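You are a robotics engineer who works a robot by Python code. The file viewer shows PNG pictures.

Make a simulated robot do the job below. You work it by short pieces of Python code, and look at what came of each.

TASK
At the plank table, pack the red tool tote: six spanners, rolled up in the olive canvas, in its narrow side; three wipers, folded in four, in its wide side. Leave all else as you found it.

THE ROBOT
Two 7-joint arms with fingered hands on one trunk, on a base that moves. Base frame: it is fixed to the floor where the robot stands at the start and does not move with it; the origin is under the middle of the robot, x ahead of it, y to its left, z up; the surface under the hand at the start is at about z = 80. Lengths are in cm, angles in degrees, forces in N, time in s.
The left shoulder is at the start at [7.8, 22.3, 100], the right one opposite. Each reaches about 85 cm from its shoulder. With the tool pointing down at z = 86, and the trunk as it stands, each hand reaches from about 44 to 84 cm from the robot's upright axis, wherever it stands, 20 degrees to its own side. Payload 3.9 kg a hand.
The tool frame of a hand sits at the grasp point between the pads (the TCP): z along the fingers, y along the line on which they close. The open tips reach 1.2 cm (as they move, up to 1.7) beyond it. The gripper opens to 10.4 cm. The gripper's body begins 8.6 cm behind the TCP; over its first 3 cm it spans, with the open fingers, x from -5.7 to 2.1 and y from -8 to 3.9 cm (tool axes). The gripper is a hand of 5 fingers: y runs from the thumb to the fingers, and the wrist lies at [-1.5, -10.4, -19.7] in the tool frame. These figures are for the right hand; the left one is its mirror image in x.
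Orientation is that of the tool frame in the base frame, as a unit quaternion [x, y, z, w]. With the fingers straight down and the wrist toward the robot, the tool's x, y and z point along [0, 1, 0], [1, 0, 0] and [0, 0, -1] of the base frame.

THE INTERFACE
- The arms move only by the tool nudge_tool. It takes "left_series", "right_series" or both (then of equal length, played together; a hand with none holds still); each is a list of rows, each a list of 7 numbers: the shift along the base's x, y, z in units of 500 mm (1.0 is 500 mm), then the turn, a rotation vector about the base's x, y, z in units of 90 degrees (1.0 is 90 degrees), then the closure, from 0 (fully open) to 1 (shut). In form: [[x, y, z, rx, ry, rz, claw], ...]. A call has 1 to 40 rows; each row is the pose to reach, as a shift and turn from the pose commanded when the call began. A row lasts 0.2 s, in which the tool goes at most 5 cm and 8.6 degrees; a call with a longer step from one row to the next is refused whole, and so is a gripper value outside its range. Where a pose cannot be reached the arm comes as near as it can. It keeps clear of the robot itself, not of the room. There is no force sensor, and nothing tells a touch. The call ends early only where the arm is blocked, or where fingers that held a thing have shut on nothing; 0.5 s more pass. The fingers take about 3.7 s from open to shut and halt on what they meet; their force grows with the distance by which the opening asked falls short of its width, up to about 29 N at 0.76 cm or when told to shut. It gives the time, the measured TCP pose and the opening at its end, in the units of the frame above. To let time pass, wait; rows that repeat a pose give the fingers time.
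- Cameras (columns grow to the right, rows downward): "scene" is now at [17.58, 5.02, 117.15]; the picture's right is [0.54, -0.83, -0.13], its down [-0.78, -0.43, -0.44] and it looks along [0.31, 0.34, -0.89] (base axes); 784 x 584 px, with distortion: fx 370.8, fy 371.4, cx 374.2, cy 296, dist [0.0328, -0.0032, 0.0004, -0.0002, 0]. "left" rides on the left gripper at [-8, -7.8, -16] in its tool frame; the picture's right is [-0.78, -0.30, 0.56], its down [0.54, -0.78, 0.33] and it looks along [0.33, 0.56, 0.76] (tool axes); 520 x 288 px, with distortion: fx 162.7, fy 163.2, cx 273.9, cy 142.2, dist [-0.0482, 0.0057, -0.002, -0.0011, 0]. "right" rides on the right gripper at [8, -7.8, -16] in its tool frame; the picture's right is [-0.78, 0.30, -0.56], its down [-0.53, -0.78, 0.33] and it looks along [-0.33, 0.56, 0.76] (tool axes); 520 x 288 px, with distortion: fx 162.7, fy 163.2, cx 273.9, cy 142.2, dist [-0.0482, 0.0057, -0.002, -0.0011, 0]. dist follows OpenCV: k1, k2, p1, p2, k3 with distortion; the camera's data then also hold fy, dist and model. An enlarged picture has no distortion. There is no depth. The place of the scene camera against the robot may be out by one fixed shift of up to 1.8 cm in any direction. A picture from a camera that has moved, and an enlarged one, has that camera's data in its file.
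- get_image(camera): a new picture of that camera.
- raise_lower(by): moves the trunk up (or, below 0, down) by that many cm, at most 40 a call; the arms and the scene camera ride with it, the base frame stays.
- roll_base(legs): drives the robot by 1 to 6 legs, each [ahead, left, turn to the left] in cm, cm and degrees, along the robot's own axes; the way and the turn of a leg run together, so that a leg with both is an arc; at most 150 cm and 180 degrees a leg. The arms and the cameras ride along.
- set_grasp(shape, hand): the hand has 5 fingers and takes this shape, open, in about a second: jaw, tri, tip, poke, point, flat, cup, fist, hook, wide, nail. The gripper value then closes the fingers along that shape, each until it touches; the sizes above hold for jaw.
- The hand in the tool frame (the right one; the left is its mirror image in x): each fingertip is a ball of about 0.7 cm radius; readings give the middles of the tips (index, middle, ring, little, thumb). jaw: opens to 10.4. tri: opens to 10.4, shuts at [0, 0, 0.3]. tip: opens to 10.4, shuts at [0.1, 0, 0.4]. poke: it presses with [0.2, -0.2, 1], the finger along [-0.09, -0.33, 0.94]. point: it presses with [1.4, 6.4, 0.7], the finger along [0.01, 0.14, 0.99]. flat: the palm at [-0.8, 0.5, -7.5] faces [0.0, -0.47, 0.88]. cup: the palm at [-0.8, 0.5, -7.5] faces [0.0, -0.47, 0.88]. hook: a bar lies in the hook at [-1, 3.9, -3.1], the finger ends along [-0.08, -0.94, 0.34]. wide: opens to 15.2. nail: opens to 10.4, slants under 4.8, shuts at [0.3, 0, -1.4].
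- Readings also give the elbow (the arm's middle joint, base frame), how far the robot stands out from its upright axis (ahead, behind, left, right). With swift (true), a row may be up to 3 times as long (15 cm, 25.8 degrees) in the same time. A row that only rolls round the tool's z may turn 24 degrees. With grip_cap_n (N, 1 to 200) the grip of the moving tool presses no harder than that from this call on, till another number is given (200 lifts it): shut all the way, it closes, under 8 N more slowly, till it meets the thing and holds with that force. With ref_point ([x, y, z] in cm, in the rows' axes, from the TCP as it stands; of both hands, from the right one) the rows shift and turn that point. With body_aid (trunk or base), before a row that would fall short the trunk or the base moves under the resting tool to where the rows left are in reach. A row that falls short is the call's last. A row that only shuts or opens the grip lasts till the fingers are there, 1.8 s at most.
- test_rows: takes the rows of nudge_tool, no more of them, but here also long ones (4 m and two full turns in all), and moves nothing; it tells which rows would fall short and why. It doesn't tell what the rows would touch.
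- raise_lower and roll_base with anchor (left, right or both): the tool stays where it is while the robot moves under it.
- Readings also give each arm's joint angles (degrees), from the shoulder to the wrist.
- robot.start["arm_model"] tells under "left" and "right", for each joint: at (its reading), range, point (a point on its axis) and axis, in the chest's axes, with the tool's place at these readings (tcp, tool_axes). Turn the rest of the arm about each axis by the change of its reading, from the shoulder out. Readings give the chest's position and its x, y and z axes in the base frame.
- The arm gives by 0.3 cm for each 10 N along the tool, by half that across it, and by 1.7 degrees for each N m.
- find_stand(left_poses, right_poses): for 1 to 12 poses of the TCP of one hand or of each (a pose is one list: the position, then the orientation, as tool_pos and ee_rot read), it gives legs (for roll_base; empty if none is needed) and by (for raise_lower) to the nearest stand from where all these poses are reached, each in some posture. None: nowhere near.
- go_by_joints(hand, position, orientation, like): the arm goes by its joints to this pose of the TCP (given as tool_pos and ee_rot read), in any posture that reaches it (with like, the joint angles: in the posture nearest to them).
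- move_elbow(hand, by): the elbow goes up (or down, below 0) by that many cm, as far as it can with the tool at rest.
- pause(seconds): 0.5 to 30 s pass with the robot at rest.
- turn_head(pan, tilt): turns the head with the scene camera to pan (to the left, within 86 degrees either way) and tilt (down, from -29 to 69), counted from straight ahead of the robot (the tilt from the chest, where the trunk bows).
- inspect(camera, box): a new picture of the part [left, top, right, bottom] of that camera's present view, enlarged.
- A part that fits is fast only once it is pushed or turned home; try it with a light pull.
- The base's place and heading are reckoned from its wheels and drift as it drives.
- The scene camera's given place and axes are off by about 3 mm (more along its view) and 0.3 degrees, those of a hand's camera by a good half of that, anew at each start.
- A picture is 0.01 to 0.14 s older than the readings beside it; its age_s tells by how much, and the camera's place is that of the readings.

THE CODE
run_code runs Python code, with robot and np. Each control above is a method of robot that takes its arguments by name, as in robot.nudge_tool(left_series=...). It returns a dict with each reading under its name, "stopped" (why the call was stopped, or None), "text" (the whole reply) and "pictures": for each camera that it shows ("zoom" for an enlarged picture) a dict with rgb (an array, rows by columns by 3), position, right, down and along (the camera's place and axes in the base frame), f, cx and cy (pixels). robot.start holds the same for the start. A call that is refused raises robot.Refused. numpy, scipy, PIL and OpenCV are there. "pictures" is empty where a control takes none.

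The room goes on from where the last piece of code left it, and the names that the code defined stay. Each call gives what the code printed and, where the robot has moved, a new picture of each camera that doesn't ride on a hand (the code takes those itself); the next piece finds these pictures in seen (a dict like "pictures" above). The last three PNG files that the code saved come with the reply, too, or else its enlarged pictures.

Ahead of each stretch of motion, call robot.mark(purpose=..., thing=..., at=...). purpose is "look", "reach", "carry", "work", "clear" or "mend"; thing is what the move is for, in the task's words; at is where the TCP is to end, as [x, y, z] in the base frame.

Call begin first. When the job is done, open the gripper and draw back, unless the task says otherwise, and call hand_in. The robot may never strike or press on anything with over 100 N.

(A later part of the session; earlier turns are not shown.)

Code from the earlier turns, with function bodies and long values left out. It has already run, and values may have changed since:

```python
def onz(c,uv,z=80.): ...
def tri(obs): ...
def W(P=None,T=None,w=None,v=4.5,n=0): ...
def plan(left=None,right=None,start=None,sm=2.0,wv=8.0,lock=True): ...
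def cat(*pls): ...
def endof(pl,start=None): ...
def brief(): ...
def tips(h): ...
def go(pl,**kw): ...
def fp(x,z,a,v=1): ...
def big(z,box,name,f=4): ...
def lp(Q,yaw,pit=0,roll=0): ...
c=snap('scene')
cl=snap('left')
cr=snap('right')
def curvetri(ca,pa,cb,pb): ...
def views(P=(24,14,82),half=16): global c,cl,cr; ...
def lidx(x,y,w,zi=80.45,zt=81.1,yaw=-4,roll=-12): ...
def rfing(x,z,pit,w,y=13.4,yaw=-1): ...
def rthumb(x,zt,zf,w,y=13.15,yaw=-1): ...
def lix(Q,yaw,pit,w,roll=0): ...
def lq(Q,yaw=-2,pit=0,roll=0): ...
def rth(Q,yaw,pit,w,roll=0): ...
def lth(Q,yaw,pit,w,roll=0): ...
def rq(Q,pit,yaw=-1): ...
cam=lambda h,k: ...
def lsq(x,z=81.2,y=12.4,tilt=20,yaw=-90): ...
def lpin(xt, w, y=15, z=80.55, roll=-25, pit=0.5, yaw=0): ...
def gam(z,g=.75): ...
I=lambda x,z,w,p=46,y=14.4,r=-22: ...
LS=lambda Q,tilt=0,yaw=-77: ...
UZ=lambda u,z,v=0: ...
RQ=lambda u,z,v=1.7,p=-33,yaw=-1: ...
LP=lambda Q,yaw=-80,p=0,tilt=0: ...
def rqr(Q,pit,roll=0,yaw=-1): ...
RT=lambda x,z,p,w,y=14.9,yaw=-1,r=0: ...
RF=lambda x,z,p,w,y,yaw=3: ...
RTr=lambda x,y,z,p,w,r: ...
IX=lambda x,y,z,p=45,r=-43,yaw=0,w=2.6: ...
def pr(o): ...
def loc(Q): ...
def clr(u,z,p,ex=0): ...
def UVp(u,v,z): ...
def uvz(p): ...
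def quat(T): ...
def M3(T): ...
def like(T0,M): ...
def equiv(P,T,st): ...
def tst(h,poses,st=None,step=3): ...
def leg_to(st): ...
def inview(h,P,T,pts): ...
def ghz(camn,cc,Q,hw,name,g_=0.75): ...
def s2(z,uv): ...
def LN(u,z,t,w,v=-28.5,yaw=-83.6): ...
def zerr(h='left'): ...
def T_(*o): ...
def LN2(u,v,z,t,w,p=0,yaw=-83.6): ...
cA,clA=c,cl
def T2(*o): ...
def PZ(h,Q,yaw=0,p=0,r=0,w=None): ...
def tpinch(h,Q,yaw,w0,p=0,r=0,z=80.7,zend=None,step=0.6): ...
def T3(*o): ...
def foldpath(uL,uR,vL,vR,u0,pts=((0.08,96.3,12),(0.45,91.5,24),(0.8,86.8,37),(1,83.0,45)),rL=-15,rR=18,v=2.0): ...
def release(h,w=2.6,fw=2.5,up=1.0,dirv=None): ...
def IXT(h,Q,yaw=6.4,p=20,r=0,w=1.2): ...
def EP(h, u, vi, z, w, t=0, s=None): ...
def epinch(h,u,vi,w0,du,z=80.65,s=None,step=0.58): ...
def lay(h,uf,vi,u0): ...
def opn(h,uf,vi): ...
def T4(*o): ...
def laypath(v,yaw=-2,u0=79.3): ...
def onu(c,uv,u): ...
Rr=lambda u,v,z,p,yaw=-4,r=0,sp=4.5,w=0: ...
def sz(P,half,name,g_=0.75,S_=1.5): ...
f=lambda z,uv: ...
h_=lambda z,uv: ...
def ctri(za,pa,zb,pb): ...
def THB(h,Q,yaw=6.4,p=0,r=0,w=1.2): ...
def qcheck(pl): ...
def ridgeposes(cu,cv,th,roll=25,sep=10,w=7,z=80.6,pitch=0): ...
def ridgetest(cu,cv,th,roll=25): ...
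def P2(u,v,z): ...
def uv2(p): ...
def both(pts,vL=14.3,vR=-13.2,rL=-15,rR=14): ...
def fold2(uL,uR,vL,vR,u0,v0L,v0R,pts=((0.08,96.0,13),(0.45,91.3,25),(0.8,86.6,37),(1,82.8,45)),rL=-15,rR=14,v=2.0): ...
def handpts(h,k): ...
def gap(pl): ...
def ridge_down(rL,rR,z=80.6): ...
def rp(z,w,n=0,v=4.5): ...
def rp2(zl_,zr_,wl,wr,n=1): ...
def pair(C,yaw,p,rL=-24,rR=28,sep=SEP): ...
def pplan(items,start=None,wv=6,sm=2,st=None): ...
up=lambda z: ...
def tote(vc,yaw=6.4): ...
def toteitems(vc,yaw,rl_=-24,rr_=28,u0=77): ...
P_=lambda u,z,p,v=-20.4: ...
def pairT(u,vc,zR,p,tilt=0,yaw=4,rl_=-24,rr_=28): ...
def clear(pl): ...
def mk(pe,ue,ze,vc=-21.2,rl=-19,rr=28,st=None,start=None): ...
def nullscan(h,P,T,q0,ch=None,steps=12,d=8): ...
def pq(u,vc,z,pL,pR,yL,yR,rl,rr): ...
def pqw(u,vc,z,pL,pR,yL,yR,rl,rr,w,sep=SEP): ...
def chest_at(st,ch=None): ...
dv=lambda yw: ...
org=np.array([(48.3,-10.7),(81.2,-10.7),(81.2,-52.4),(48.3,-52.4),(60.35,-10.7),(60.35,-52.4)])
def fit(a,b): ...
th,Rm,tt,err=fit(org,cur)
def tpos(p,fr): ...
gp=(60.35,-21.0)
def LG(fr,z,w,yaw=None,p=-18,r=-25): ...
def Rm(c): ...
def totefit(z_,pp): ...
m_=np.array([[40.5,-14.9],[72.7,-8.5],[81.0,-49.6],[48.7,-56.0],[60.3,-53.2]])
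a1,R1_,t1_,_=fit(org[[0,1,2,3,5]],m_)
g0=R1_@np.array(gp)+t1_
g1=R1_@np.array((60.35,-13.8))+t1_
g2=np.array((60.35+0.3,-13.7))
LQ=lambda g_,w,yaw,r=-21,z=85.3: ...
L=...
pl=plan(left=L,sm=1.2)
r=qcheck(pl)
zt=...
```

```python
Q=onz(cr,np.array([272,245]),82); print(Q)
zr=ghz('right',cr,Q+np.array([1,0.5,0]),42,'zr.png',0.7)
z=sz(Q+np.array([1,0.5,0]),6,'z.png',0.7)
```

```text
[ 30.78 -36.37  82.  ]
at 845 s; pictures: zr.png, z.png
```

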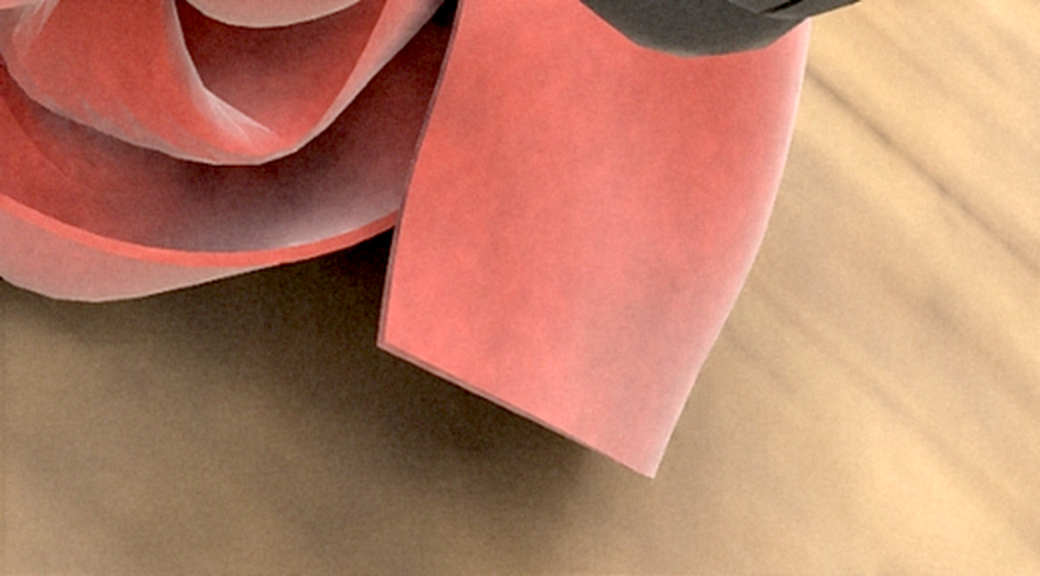

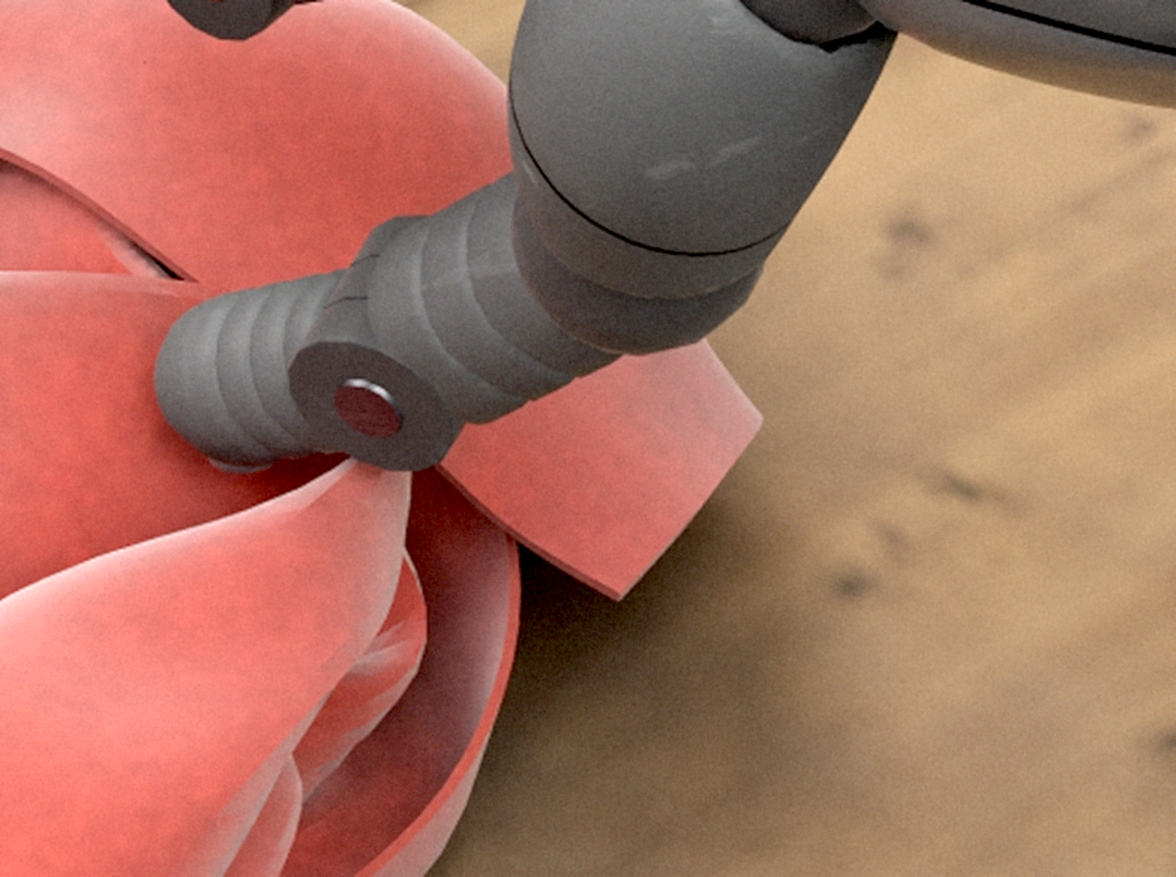

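```python
print('R2',T2((zr,(377,346)),f(z,(620,600))))
print('F',T2((zr,(653,477)),f(z,(762,418))))
def ctri2(za,pa,zb,pb):
    pb=np.array(pb,float);tt_=np.linspace(0,len(pb)-1,200);B=np.c_[np.interp(tt_,range(len(pb)),pb[:,0]),np.interp(tt_,range(len(pb)),pb[:,1])]
    for uv in pa:
        rs=[tri([(za,uv),(zb,tuple(p))]) for p in B]; i=int(np.argmin([r[1][0] for r in rs])); print(np.round(uv),np.round(rs[i][0],2),round(rs[i][1][0],2))
ctri2(z,np.array([(570,570),(515,537),(440,467)])/1.5,zr,np.array([(377,346),(392,240),(415,155),(440,70),(457,0)])/2)
print('rim');ctri2(z,np.array([(520,600),(505,690),(470,780)])/1.5,zr,np.array([(395,218),(300,255),(200,262),(100,245),(0,200)])/2)
print(tips('right')[[0,4]],cr['position'])
```

```text
R2 ([29.8, -34.6, 82.24], [0.01, 0.01])
F ([31.97, -38.3, 81.13], [0.04, 0.04])
[380. 380.] [ 30.4  -34.44  82.2 ] 0.0
[343. 358.] [ 31.07 -34.26  82.16] 0.0
[293. 311.] [ 31.89 -33.87  82.62] 0.0
rim
[347. 400.] [ 30.39 -33.83  82.11] 0.0
[337. 460.] [ 29.61 -33.1   81.9 ] 0.0
[313. 520.] [ 28.79 -32.07  81.95] 0.0
[[ 35.86 -29.35  87.69]
 [ 31.88 -31.11  85.52]] [ 17.22 -28.89  97.56]
at 845 s; pictures: none, as the robot has not moved
```

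```python
Bp=np.array([30.5,-35.8,0]); yw=22; d=dv(yw)
R=[W(*THB('right',Bp-3.6*d+up(84.6),yw,-34,0,4.0),v=2.2),W(*THB('right',Bp-2.8*d+up(81.6),yw,-40,0,4.5),v=1.5),W(*THB('right',Bp-1.6*d+up(80.85),yw,-41,0,4.5),v=0.8)]
R2_=[W(*THB('right',Bp+0.15*d+up(80.75),yw,-41,0,4.5),v=0.6),W(*THB('right',Bp+0.9*d+up(82.6),yw,-41,0,4.2),v=0.7),W(*THB('right',Bp+1.0*d+up(83.2),yw,-36,0,0),n=7),W(*PZ('right',[34,-30,92],15,-25,10,0),v=2),W(*PZ('right',[37,-14,108],5,-15,25,0),v=3)]
L=[W(*LQ(g2-np.array([0.3,0]),2.8,0),n=4),W(*LQ(g2-np.array([0.3,0]),2.8,0,z=90.5),v=2.2),W(*PZ('left',[44,2,96],0,-10,-35,3.0),v=4)]
pl=plan(left=L,right=R,lock=False,wv=7); plR=plan(right=R+R2_,wv=7); print(qcheck(pl),qcheck(plR),min(gap(pl)))
if qcheck(pl)=='OK' and qcheck(plR)=='OK':
    robot.mark(purpose='reach',thing='red wiper',at=[float(x) for x in pl['right'][-1][0]])
    go(pl); views(); brief(); print(tips('right')[[0,4]])
    zr=ghz('right',cr,Bp+up(82),42,'zr.png',0.7); z=sz(Bp+up(82),7,'z.png',0.7)
```

```text
row 7: joint 7 at its end (1 is at the shoulder) short by 0.7 cm and 1.0 degrees row 7: joint 7 at its end (1 is at the shoulder) short by 0.4 cm and 1.0 degrees 22.5
at 845 s; pictures: scene
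```

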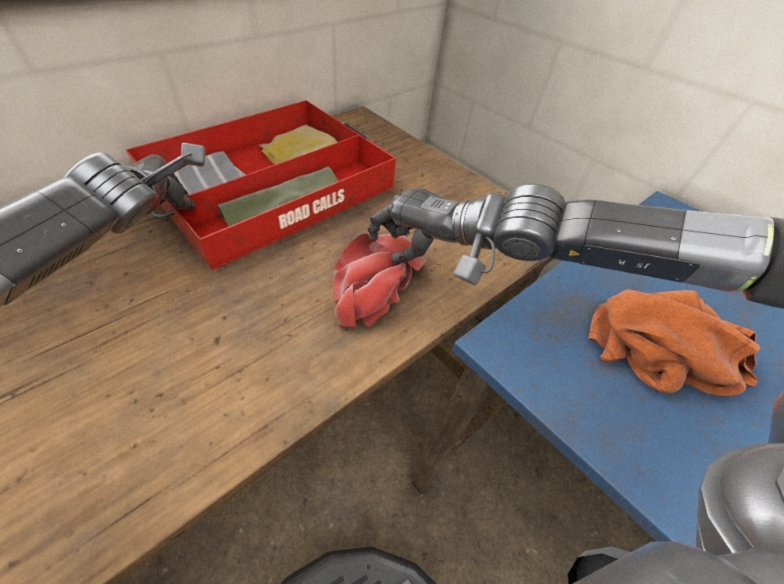

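```python
def flapR(yw,pp,rr,dyaw=None):
    d=dv(dyaw if dyaw is not None else 24)
    R=[W(*THB('right',Bp-3.6*d+up(84.6),(yw+24)/2,(pp-28)/2,rr/2,4.0),v=2.2),W(*THB('right',Bp-2.8*d+up(81.6),yw,pp+1,rr,4.5),v=1.5),W(*THB('right',Bp-1.6*d+up(80.85),yw,pp,rr,4.5),v=0.8)]
    R2_=[W(*THB('right',Bp+0.15*d+up(80.75),yw,pp,rr,4.5),v=0.6),W(*THB('right',Bp+0.9*d+up(82.6),yw,pp,rr,4.2),v=0.7),W(*THB('right',Bp+1.0*d+up(83.2),yw,pp+5,rr,0),n=7),W(*PZ('right',[34,-30,92],12,-20,rr/2,0),v=2),W(*PZ('right',[37,-14,108],5,-10,15,0),v=3)]
    return R,R2_
for yw in(12,22,32):
  for pp in(-41,-35):
    for rr in(0,-10,-20):
        R,R2_=flapR(yw,pp,rr); print(yw,pp,rr,qcheck(plan(right=R+R2_,wv=7)))
```

```text
12 -41 0 OK
12 -41 -10 OK
12 -41 -20 row 9: joint 5, 7 at its end (1 is at the shoulder) short by 0.8 cm and 1.0 degrees
12 -35 0 row 6: joint 3, 5 at its end (1 is at the shoulder) short by 1.2 cm and 3.0 degrees
12 -35 -10 OK
12 -35 -20 OK
22 -41 0 row 4: joint 7 at its end (1 is at the shoulder) short by 1.9 cm and 2.0 degrees
22 -41 -10 OK
22 -41 -20 OK
22 -35 0 row 4: joint 7 at its end (1 is at the shoulder) short by 1.2 cm and 1.0 degrees
22 -35 -10 row 6: joint 3, 5 at its end (1 is at the shoulder) short by 1.4 cm and 3.0 degrees
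22 -35 -20 OK
32 -41 0 row 3: joint 7 at its end (1 is at the shoulder) short by 2.0 cm and 2.0 degrees
32 -41 -10 row 4: joint 7 at its end (1 is at the shoulder) short by 2.0 cm and 2.0 degrees
32 -41 -20 OK
32 -35 0 row 3: joint 7 at its end (1 is at the shoulder) short by 2.0 cm and 2.0 degrees
32 -35 -10 row 4: joint 7 at its end (1 is at the shoulder) short by 1.9 cm and 2.0 degrees
32 -35 -20 OK
at 845 s; pictures: scene
```

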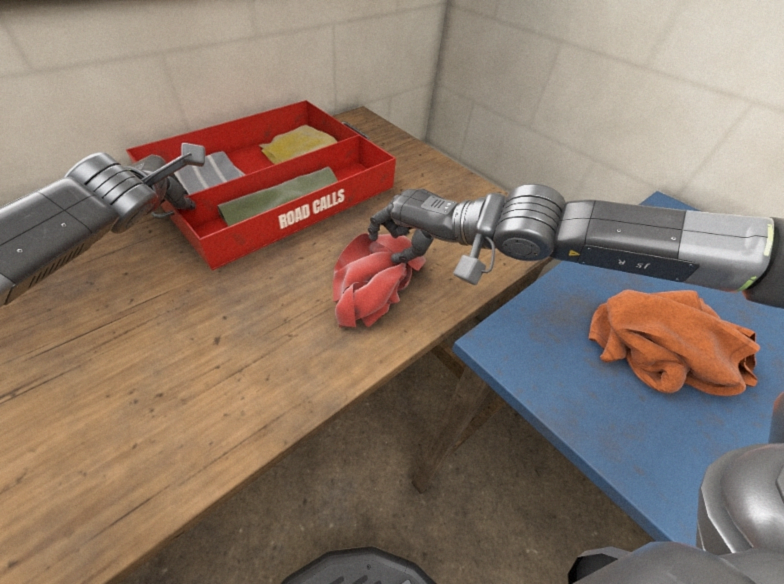

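```python
yw,pp,rr=18,-40,-12; d=dv(24)
R,R2_=flapR(yw,pp,rr)
L=[W(*LQ(g2-np.array([0.3,0]),2.8,0),n=4),W(*LQ(g2-np.array([0.3,0]),2.8,0,z=90.5),v=2.2),W(*PZ('left',[44,2,96],0,-10,-35,3.0),v=4)]
pl=plan(left=L,right=R,lock=False,wv=7); plR=cat({'right':pl['right']},plan(right=R2_,wv=7,start=endof(pl))); r1,r2=qcheck(pl),qcheck(plR); print(r1,r2,min(gap(pl)))
if r1=='OK' and r2=='OK':
    robot.mark(purpose='reach',thing='red wiper',at=[float(x) for x in pl['right'][-1][0]])
    go(pl); views(); brief(); print(tips('right')[[0,4]])
    zr=ghz('right',cr,Bp+up(82),42,'zr.png',0.7); z=sz(Bp+up(82),7,'z.png',0.7)
```

```text
OK OK 22.5
t 850.5 rows 15 wall 41
left [43.94, 2.28, 96.27] ypr [ -0.14 -10.08 -35.03] w 3.1 q [92.9, 41.3, -84.5, 106.9, 46.9, -50.6, 93.6] elb [18.9, 42.7, 107.7] err [-0.01  0.08 -0.01]
right [30.92, -35.73, 83.12] ypr [ 17.97 -39.87 -11.71] w 4.41 q [-13.2, 57.1, 5.7, 119.7, -155.1, 16.2, -158.3] elb [-18.9, -46.7, 91.9] err [-0.08  0.02  0.14]
[[ 33.25 -35.05  84.66]
 [ 28.95 -36.45  81.01]]
at 851 s; pictures: scene, h.png, zr.png, z.png
```

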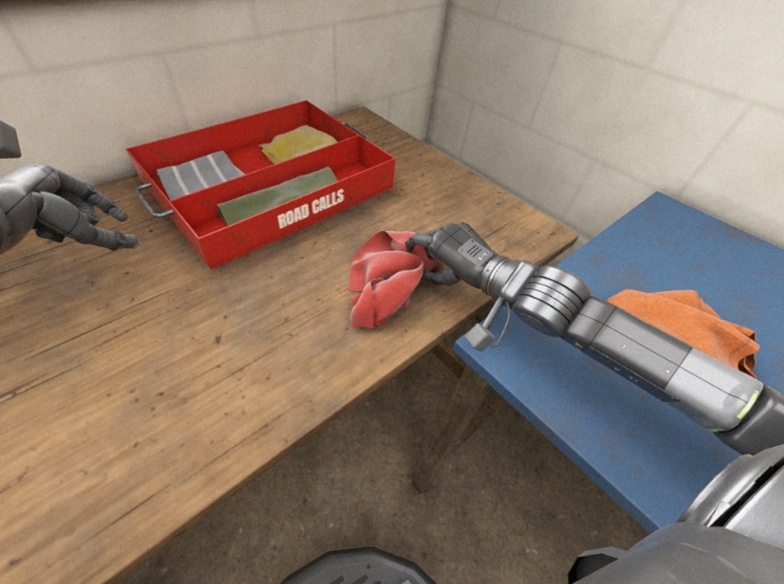

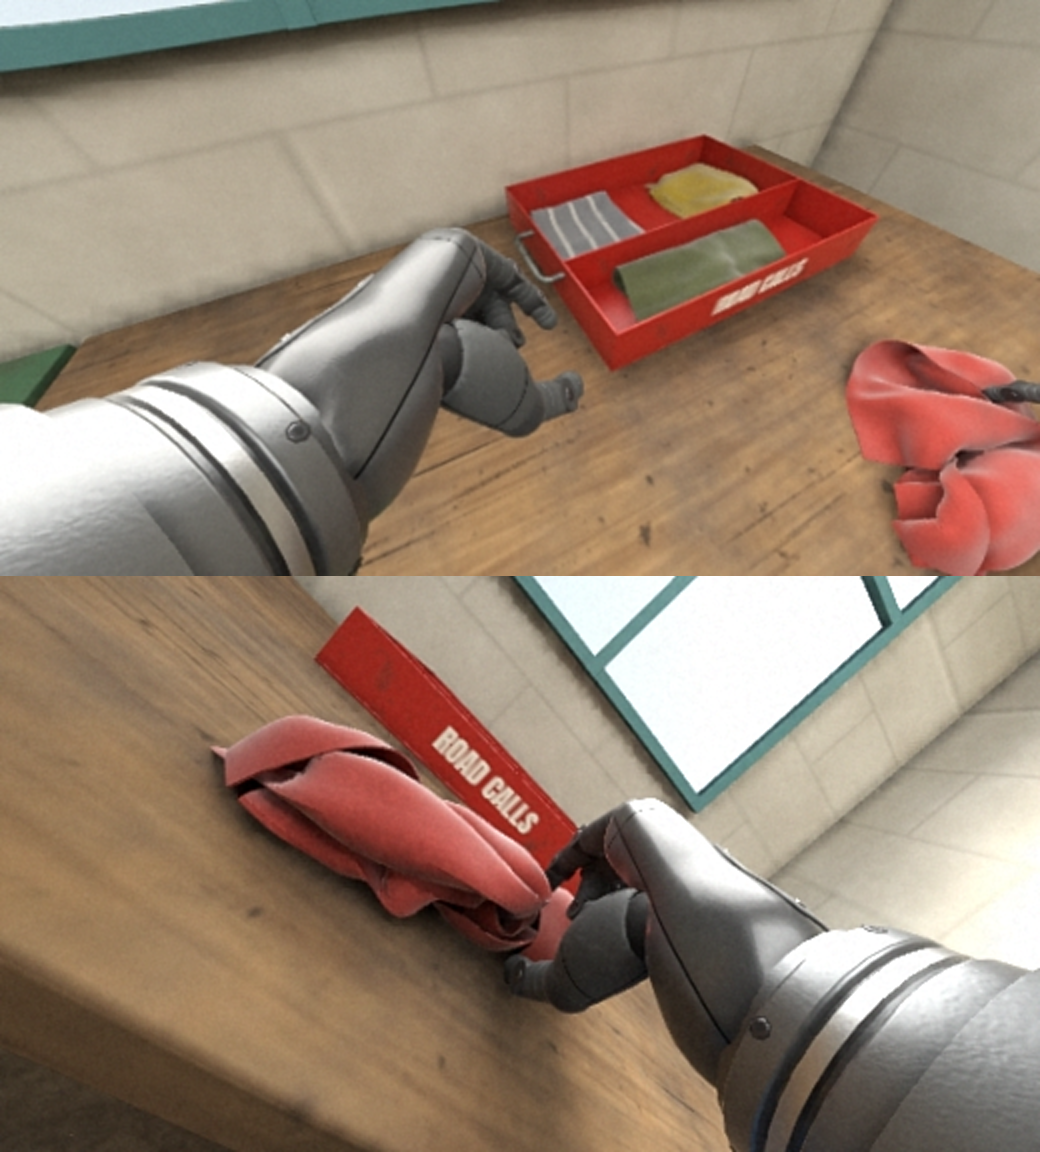

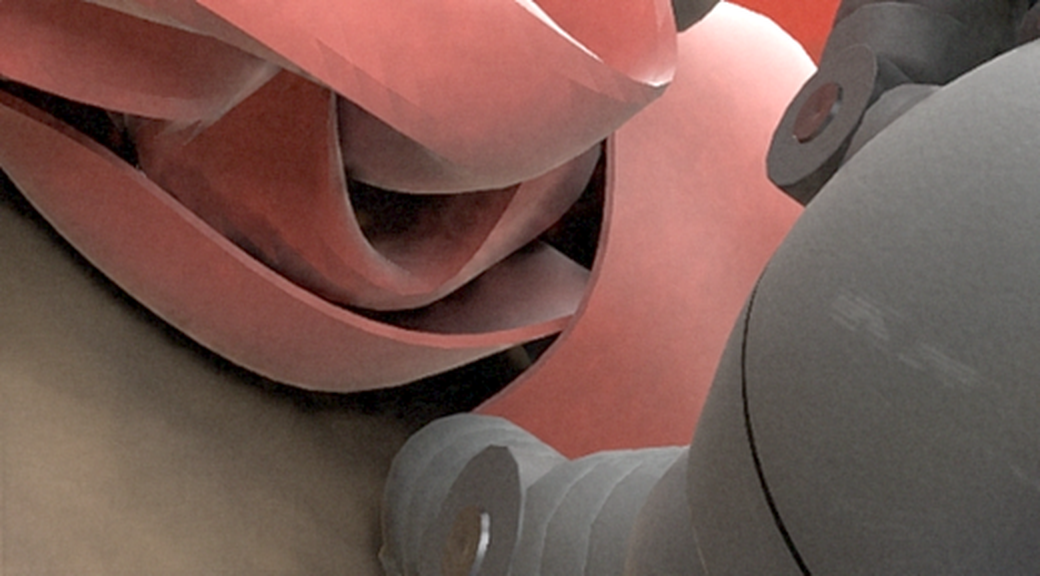

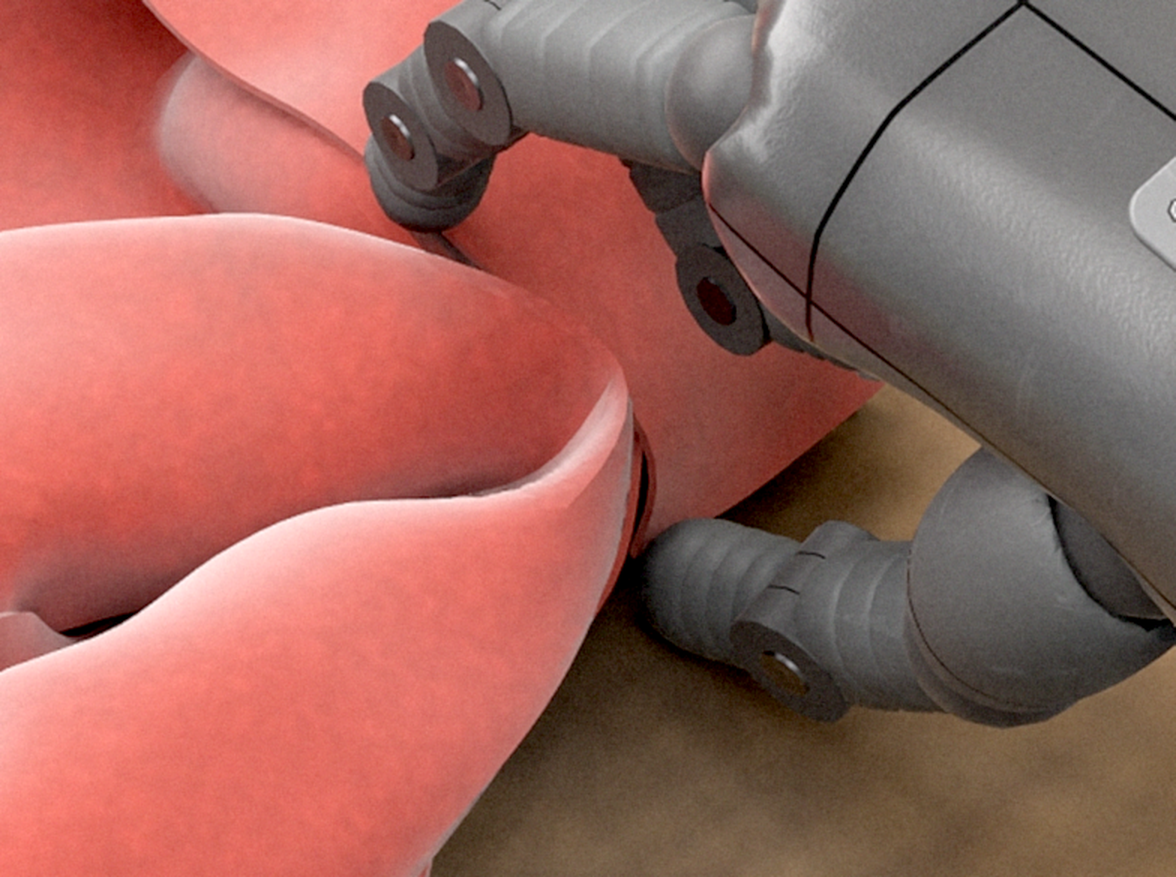

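```python
ctri2(z,np.array([(643,440),(653,480),(650,520),(637,552)])/1.5,zr,np.array([(607,140),(605,200),(597,260),(575,320),(520,380),(475,410)])/2)
for zz in(80,80.5,81,81.5): print(zz,[np.round(onz(z,np.array(p)/1.5,zz),1).tolist() for p in((635,560),(715,515),(790,462),(880,385))])
zl=ghz('left',cl,np.array([33,-27,82]),60,'zl.png',0.8)
zs=sz([32,-29,82],13,'zs.png',0.7)
print('blue corner',T2((cA,(582,498)),(c,(455,344))))
```

```text
[429. 293.] [ 28.71 -34.72  84.15] 0.0
[435. 320.] [ 29.75 -36.12  81.86] 0.0
[433. 347.] [ 29.58 -36.04  81.37] 0.0
[425. 368.] [ 29.37 -35.83  81.24] 0.13
80 [[30.1, -36.5, 80.0], [30.2, -37.8, 80.0], [30.4, -39.2, 80.0], [30.9, -41.0, 80.0]]
80.5 [[29.7, -36.1, 80.5], [29.8, -37.4, 80.5], [30.1, -38.8, 80.5], [30.6, -40.6, 80.5]]
81 [[29.4, -35.7, 81.0], [29.5, -37.0, 81.0], [29.8, -38.4, 81.0], [30.2, -40.2, 81.0]]
81.5 [[29.1, -35.4, 81.5], [29.2, -36.7, 81.5], [29.4, -38.0, 81.5], [29.9, -39.8, 81.5]]
blue corner ([15.76, -30.88, 80.8], [0.24, 0.24])
at 851 s; pictures: zl.png, zs.png
```

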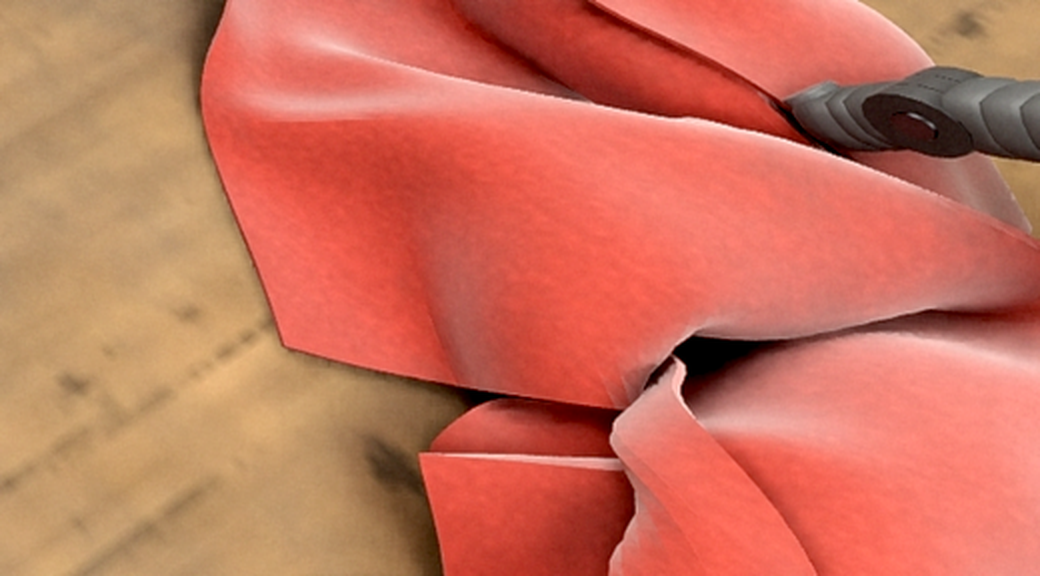

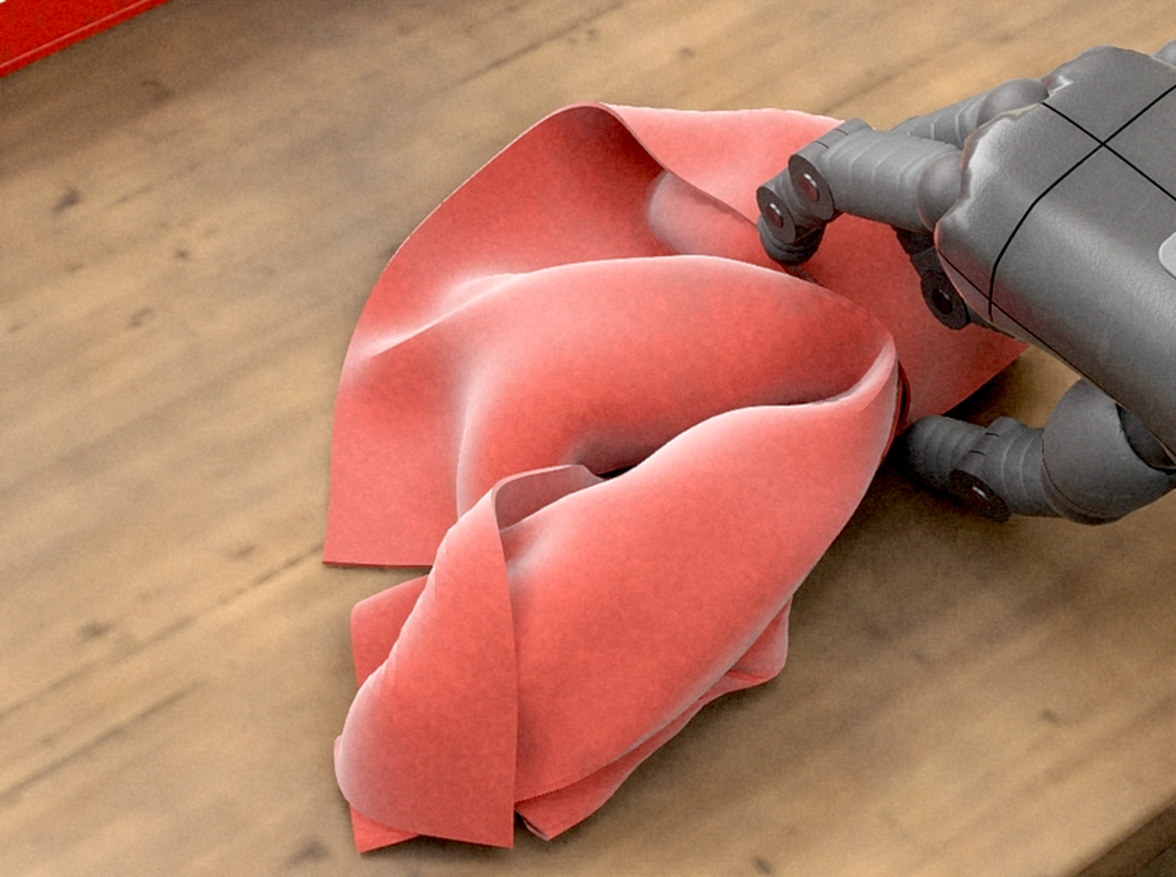

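```python
print('orange',np.round(onz(seen['scene'] if False else c,np.array([[610,300],[700,292],[755,335]]),83),1))
R=[W(*THB('right',np.array([27.9,-37.3,81.0]),yw,pp,rr,4.5),v=0.8),W(*THB('right',np.array([27.7,-37.5,80.7]),yw,pp,rr,4.5),v=0.6)]
pl=plan(right=R,sm=1); r1=qcheck(pl); print(r1)
if r1=='OK':
    robot.mark(purpose='mend',thing='red wiper',at=[float(x) for x in pl['right'][-1][0]])
    go(pl); views(); brief(); print(tips('right')[[0,4]])
    Q=np.array([29.5,-37,81.3]); zr=ghz('right',cr,Q,42,'zr.png',0.7); z=sz(Q,6,'z.png',0.7)
```

```text
orange [[  8.5 -56.8  83. ]
 [  2.  -71.4  83. ]
 [ -6.8 -69.7  83. ]]
OK
t 851.9 rows 4 wall 4
left [43.96, 2.37, 96.29] ypr [ -0.1  -10.16 -35.11] w 3.1 q [92.9, 41.4, -84.5, 106.9, 46.9, -50.6, 93.5] elb [18.9, 42.7, 107.7] err [0.01 0.17 0.01]
right [29.58, -36.65, 83.04] ypr [ 17.9  -39.9  -11.51] w 4.42 q [-18.9, 58.2, 10.0, 120.1, -154.3, 13.4, -157.9] elb [-20.4, -47.0, 93.0] err [-0.09  0.15  0.21]
[[ 31.91 -35.97  84.58]
 [ 27.69 -37.23  80.96]]
at 852 s; pictures: scene, h.png, zr.png, z.png
```

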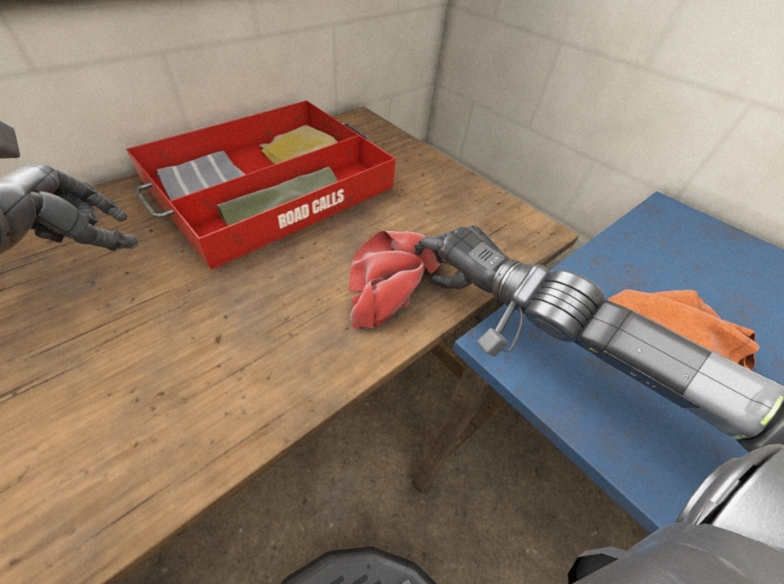

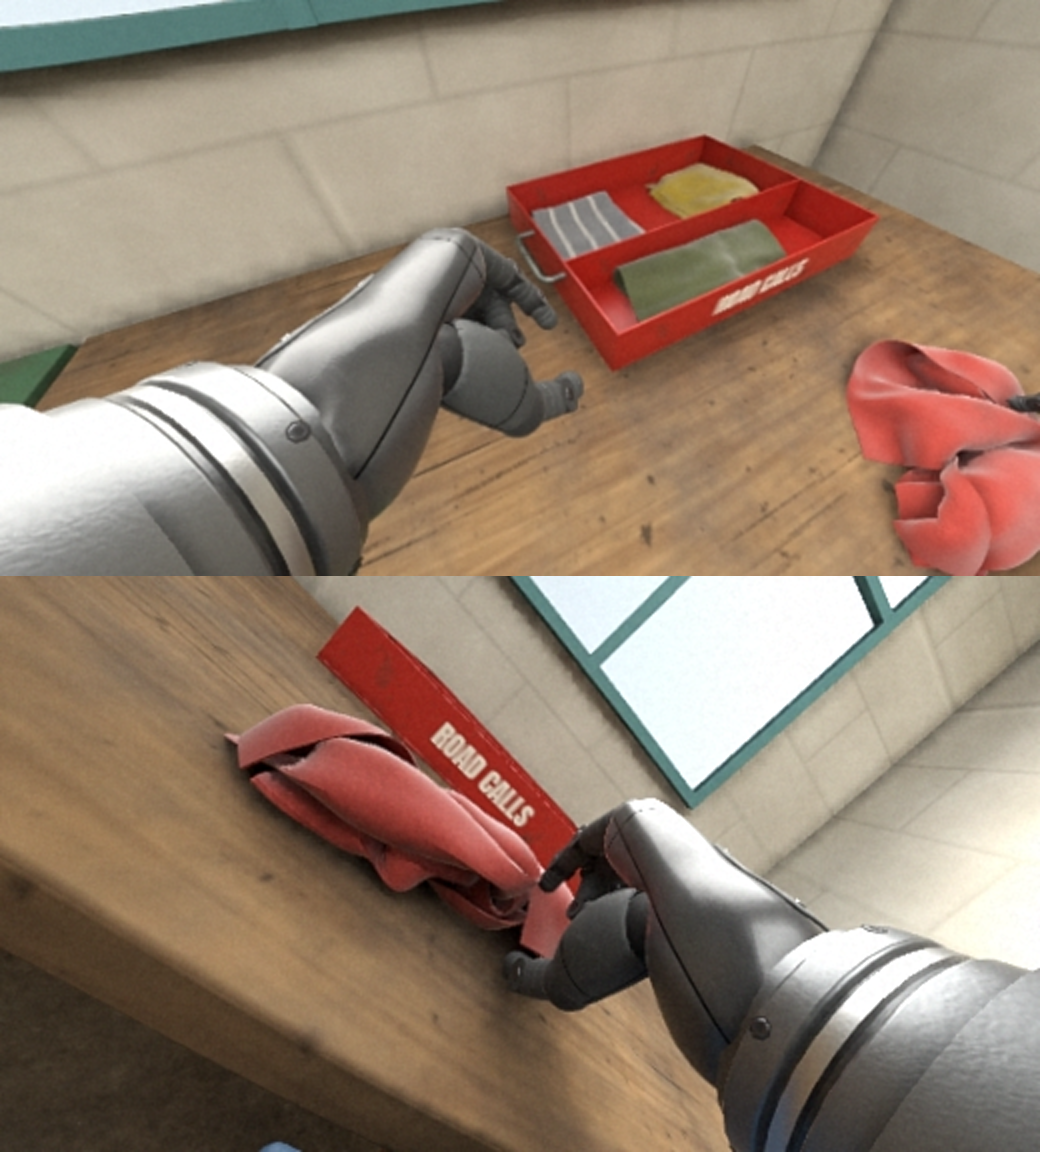

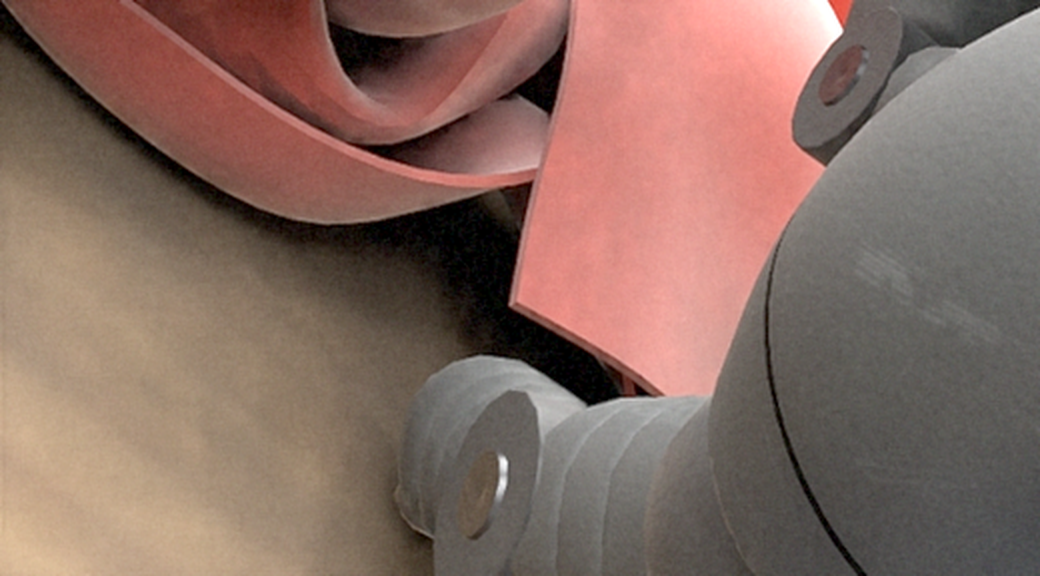

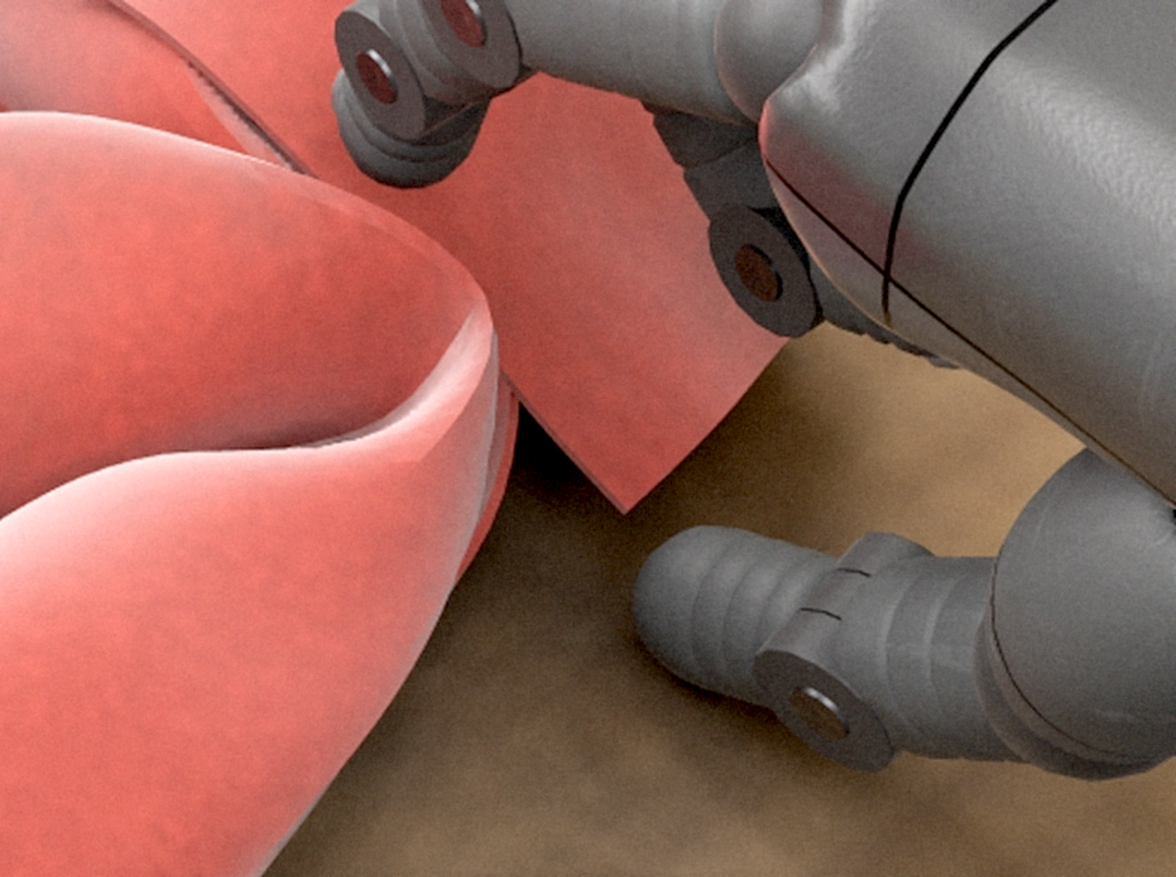

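```python
print('R2',T2((zr,(510,305)),f(z,(624,513))))
ctri2(z,np.array([(570,455),(520,400)])/1.5,zr,np.array([(510,305),(520,240),(540,170),(560,85),(575,0)])/2)
ctri2(z,np.array([(660,483),(700,442)])/1.5,zr,np.array([(510,305),(560,332),(610,358),(660,395)])/2)
print('rim');ctri2(z,np.array([(515,430),(503,490),(480,545)])/1.5,zr,np.array([(535,175),(470,180),(400,170),(330,145),(250,100)])/2)
```

```text
R2 ([28.53, -36.58, 81.52], [0.05, 0.05])
[380. 303.] [ 29.29 -36.43  81.75] 0.04
[347. 267.] [ 30.49 -36.82  81.26] 0.03
[440. 322.] [ 28.59 -37.02  81.63] 0.0
[467. 295.] [ 28.78 -37.67  81.71] 0.0
rim
[343. 287.] [ 29.69 -35.97  81.94] 0.0
[335. 327.] [ 29.21 -35.47  81.78] 0.0
[320. 363.] [ 28.83 -34.93  81.62] 0.0
at 852 s; pictures: none, as the robot has not moved
```

```python
TB=lambda x,y,z,w,p=pp:THB('right',np.array([x,y,z]),yw,p,rr,w)
R=[W(*TB(27.9,-37.9,80.5,4.5),v=0.6),W(*TB(29.1,-37.95,80.5,4.5),v=0.5),W(*TB(29.4,-37.95,81.6,4.2),v=0.6),W(*TB(29.7,-37.95,82.6,3.6),v=0.6)]
pl=plan(right=R,sm=0.8); r1=qcheck(pl); print(r1)
if r1=='OK':
    robot.mark(purpose='reach',thing='red wiper',at=[float(x) for x in pl['right'][-1][0]])
    go(pl); views(); brief(); print(tips('right')[[0,4]])
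    Q=np.array([30,-37.5,83]); zr=ghz('right',cr,Q,42,'zr.png',0.7); z=sz(Q,6,'z.png',0.7)
```

```text
OK
STOPPED stopped in row 8 (right hand): the held thing left the tool; the commanded pose is now the measured one t: 853.9
left_tool_pos: [44.0, 2.3, 96.29]
left_ee_rot: [0.691, 0.652, -0.153, 0.271]
left_grip_width: 3.1
left_shape: tip
left_fingertips: [[0.02, 2.17, 0.4], [0.96, -0.46, -4.72], [2.48, -0.72, -5.57], [3.79, -0.82, -6.14], [-0.06, -2.29, 0.36]]
left_joint angles: [93.0, 41.4, -84.5, 106.9, 47.0, -50.6, 93.5]
left_elbow: [18.9, 42.7, 107.7]
right_tool_pos: [31.29, -37.36, 84.38]
right_ee_rot: [0.578, 0.735, 0.221, 0.277]
right_grip_width: 3.1
right_shape: tip
right_fingertips: [[-0.04, 2.48, 0.39], [-0.75, -0.38, -4.81], [-2.48, -0.65, -5.6], [-3.62, -0.76, -6.14], [-0.05, -2.42, 0.33]]
right_joint angles: [-14.5, 60.9, 7.8, 118.4, -152.5, 14.1, -156.8]
right_elbow: [-18.7, -47.9, 93.8]
right joints allow a turn about the tool's z of: [40.0, -30.0]
trunk travel left (down, up): [-21.2, 17.9]
robot x, y, heading: [-14.95, 3.17, -5.0]
stands out: [63.0, 41.0, 49.0, 59.0]
chest position: [-14.39, 2.87, 109.57]
chest axes: [[0.9894, -0.086, -0.1167], [0.0867, 0.9962, 0.001], [0.1162, -0.0111, 0.9932]]
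head pan, tilt: [-28.0, 44.0]
stopped in row 8 (right hand): the held thing left the tool; the commanded pose is now the measured one
Traceback (most recent call last):
  File "code460", line 6, in <module>
    go(pl); views(); brief(); print(tips('right')[[0,4]])
    ~~^^^^
  File "code13", line 65, in go
    print('STOPPED',r['stopped'],r['text']);sync();raise RuntimeError('stopped')
                                                   ^^^^^^^^^^^^^^^^^^^^^^^^^^^^^
RuntimeError: stopped
at 854 s; pictures: scene
```

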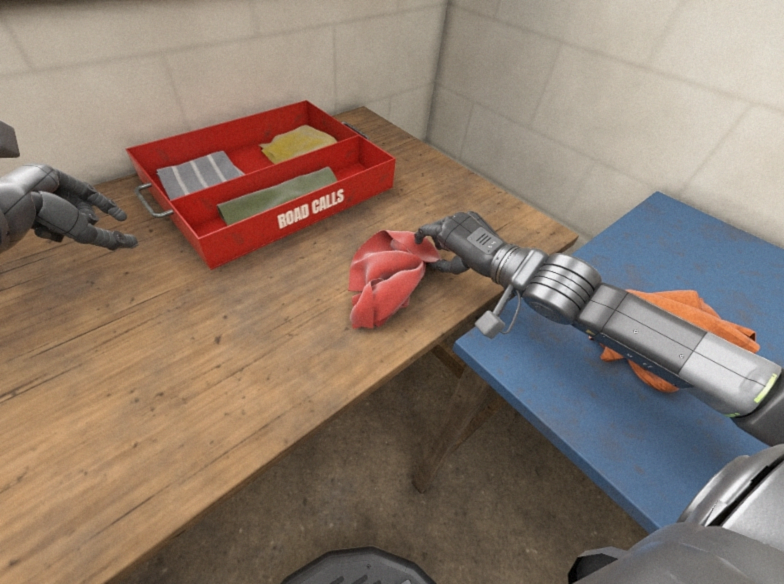

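```python
views(); print(tips('right')[[0,4]])
Q=np.array([30,-37.5,83]); zr=ghz('right',cr,Q,42,'zr.png',0.7); z=sz(Q,6,'z.png',0.7)
```

```text
[[ 33.36 -36.82  85.69]
 [ 29.76 -37.97  82.58]]
at 854 s; pictures: h.png, zr.png, z.png
```

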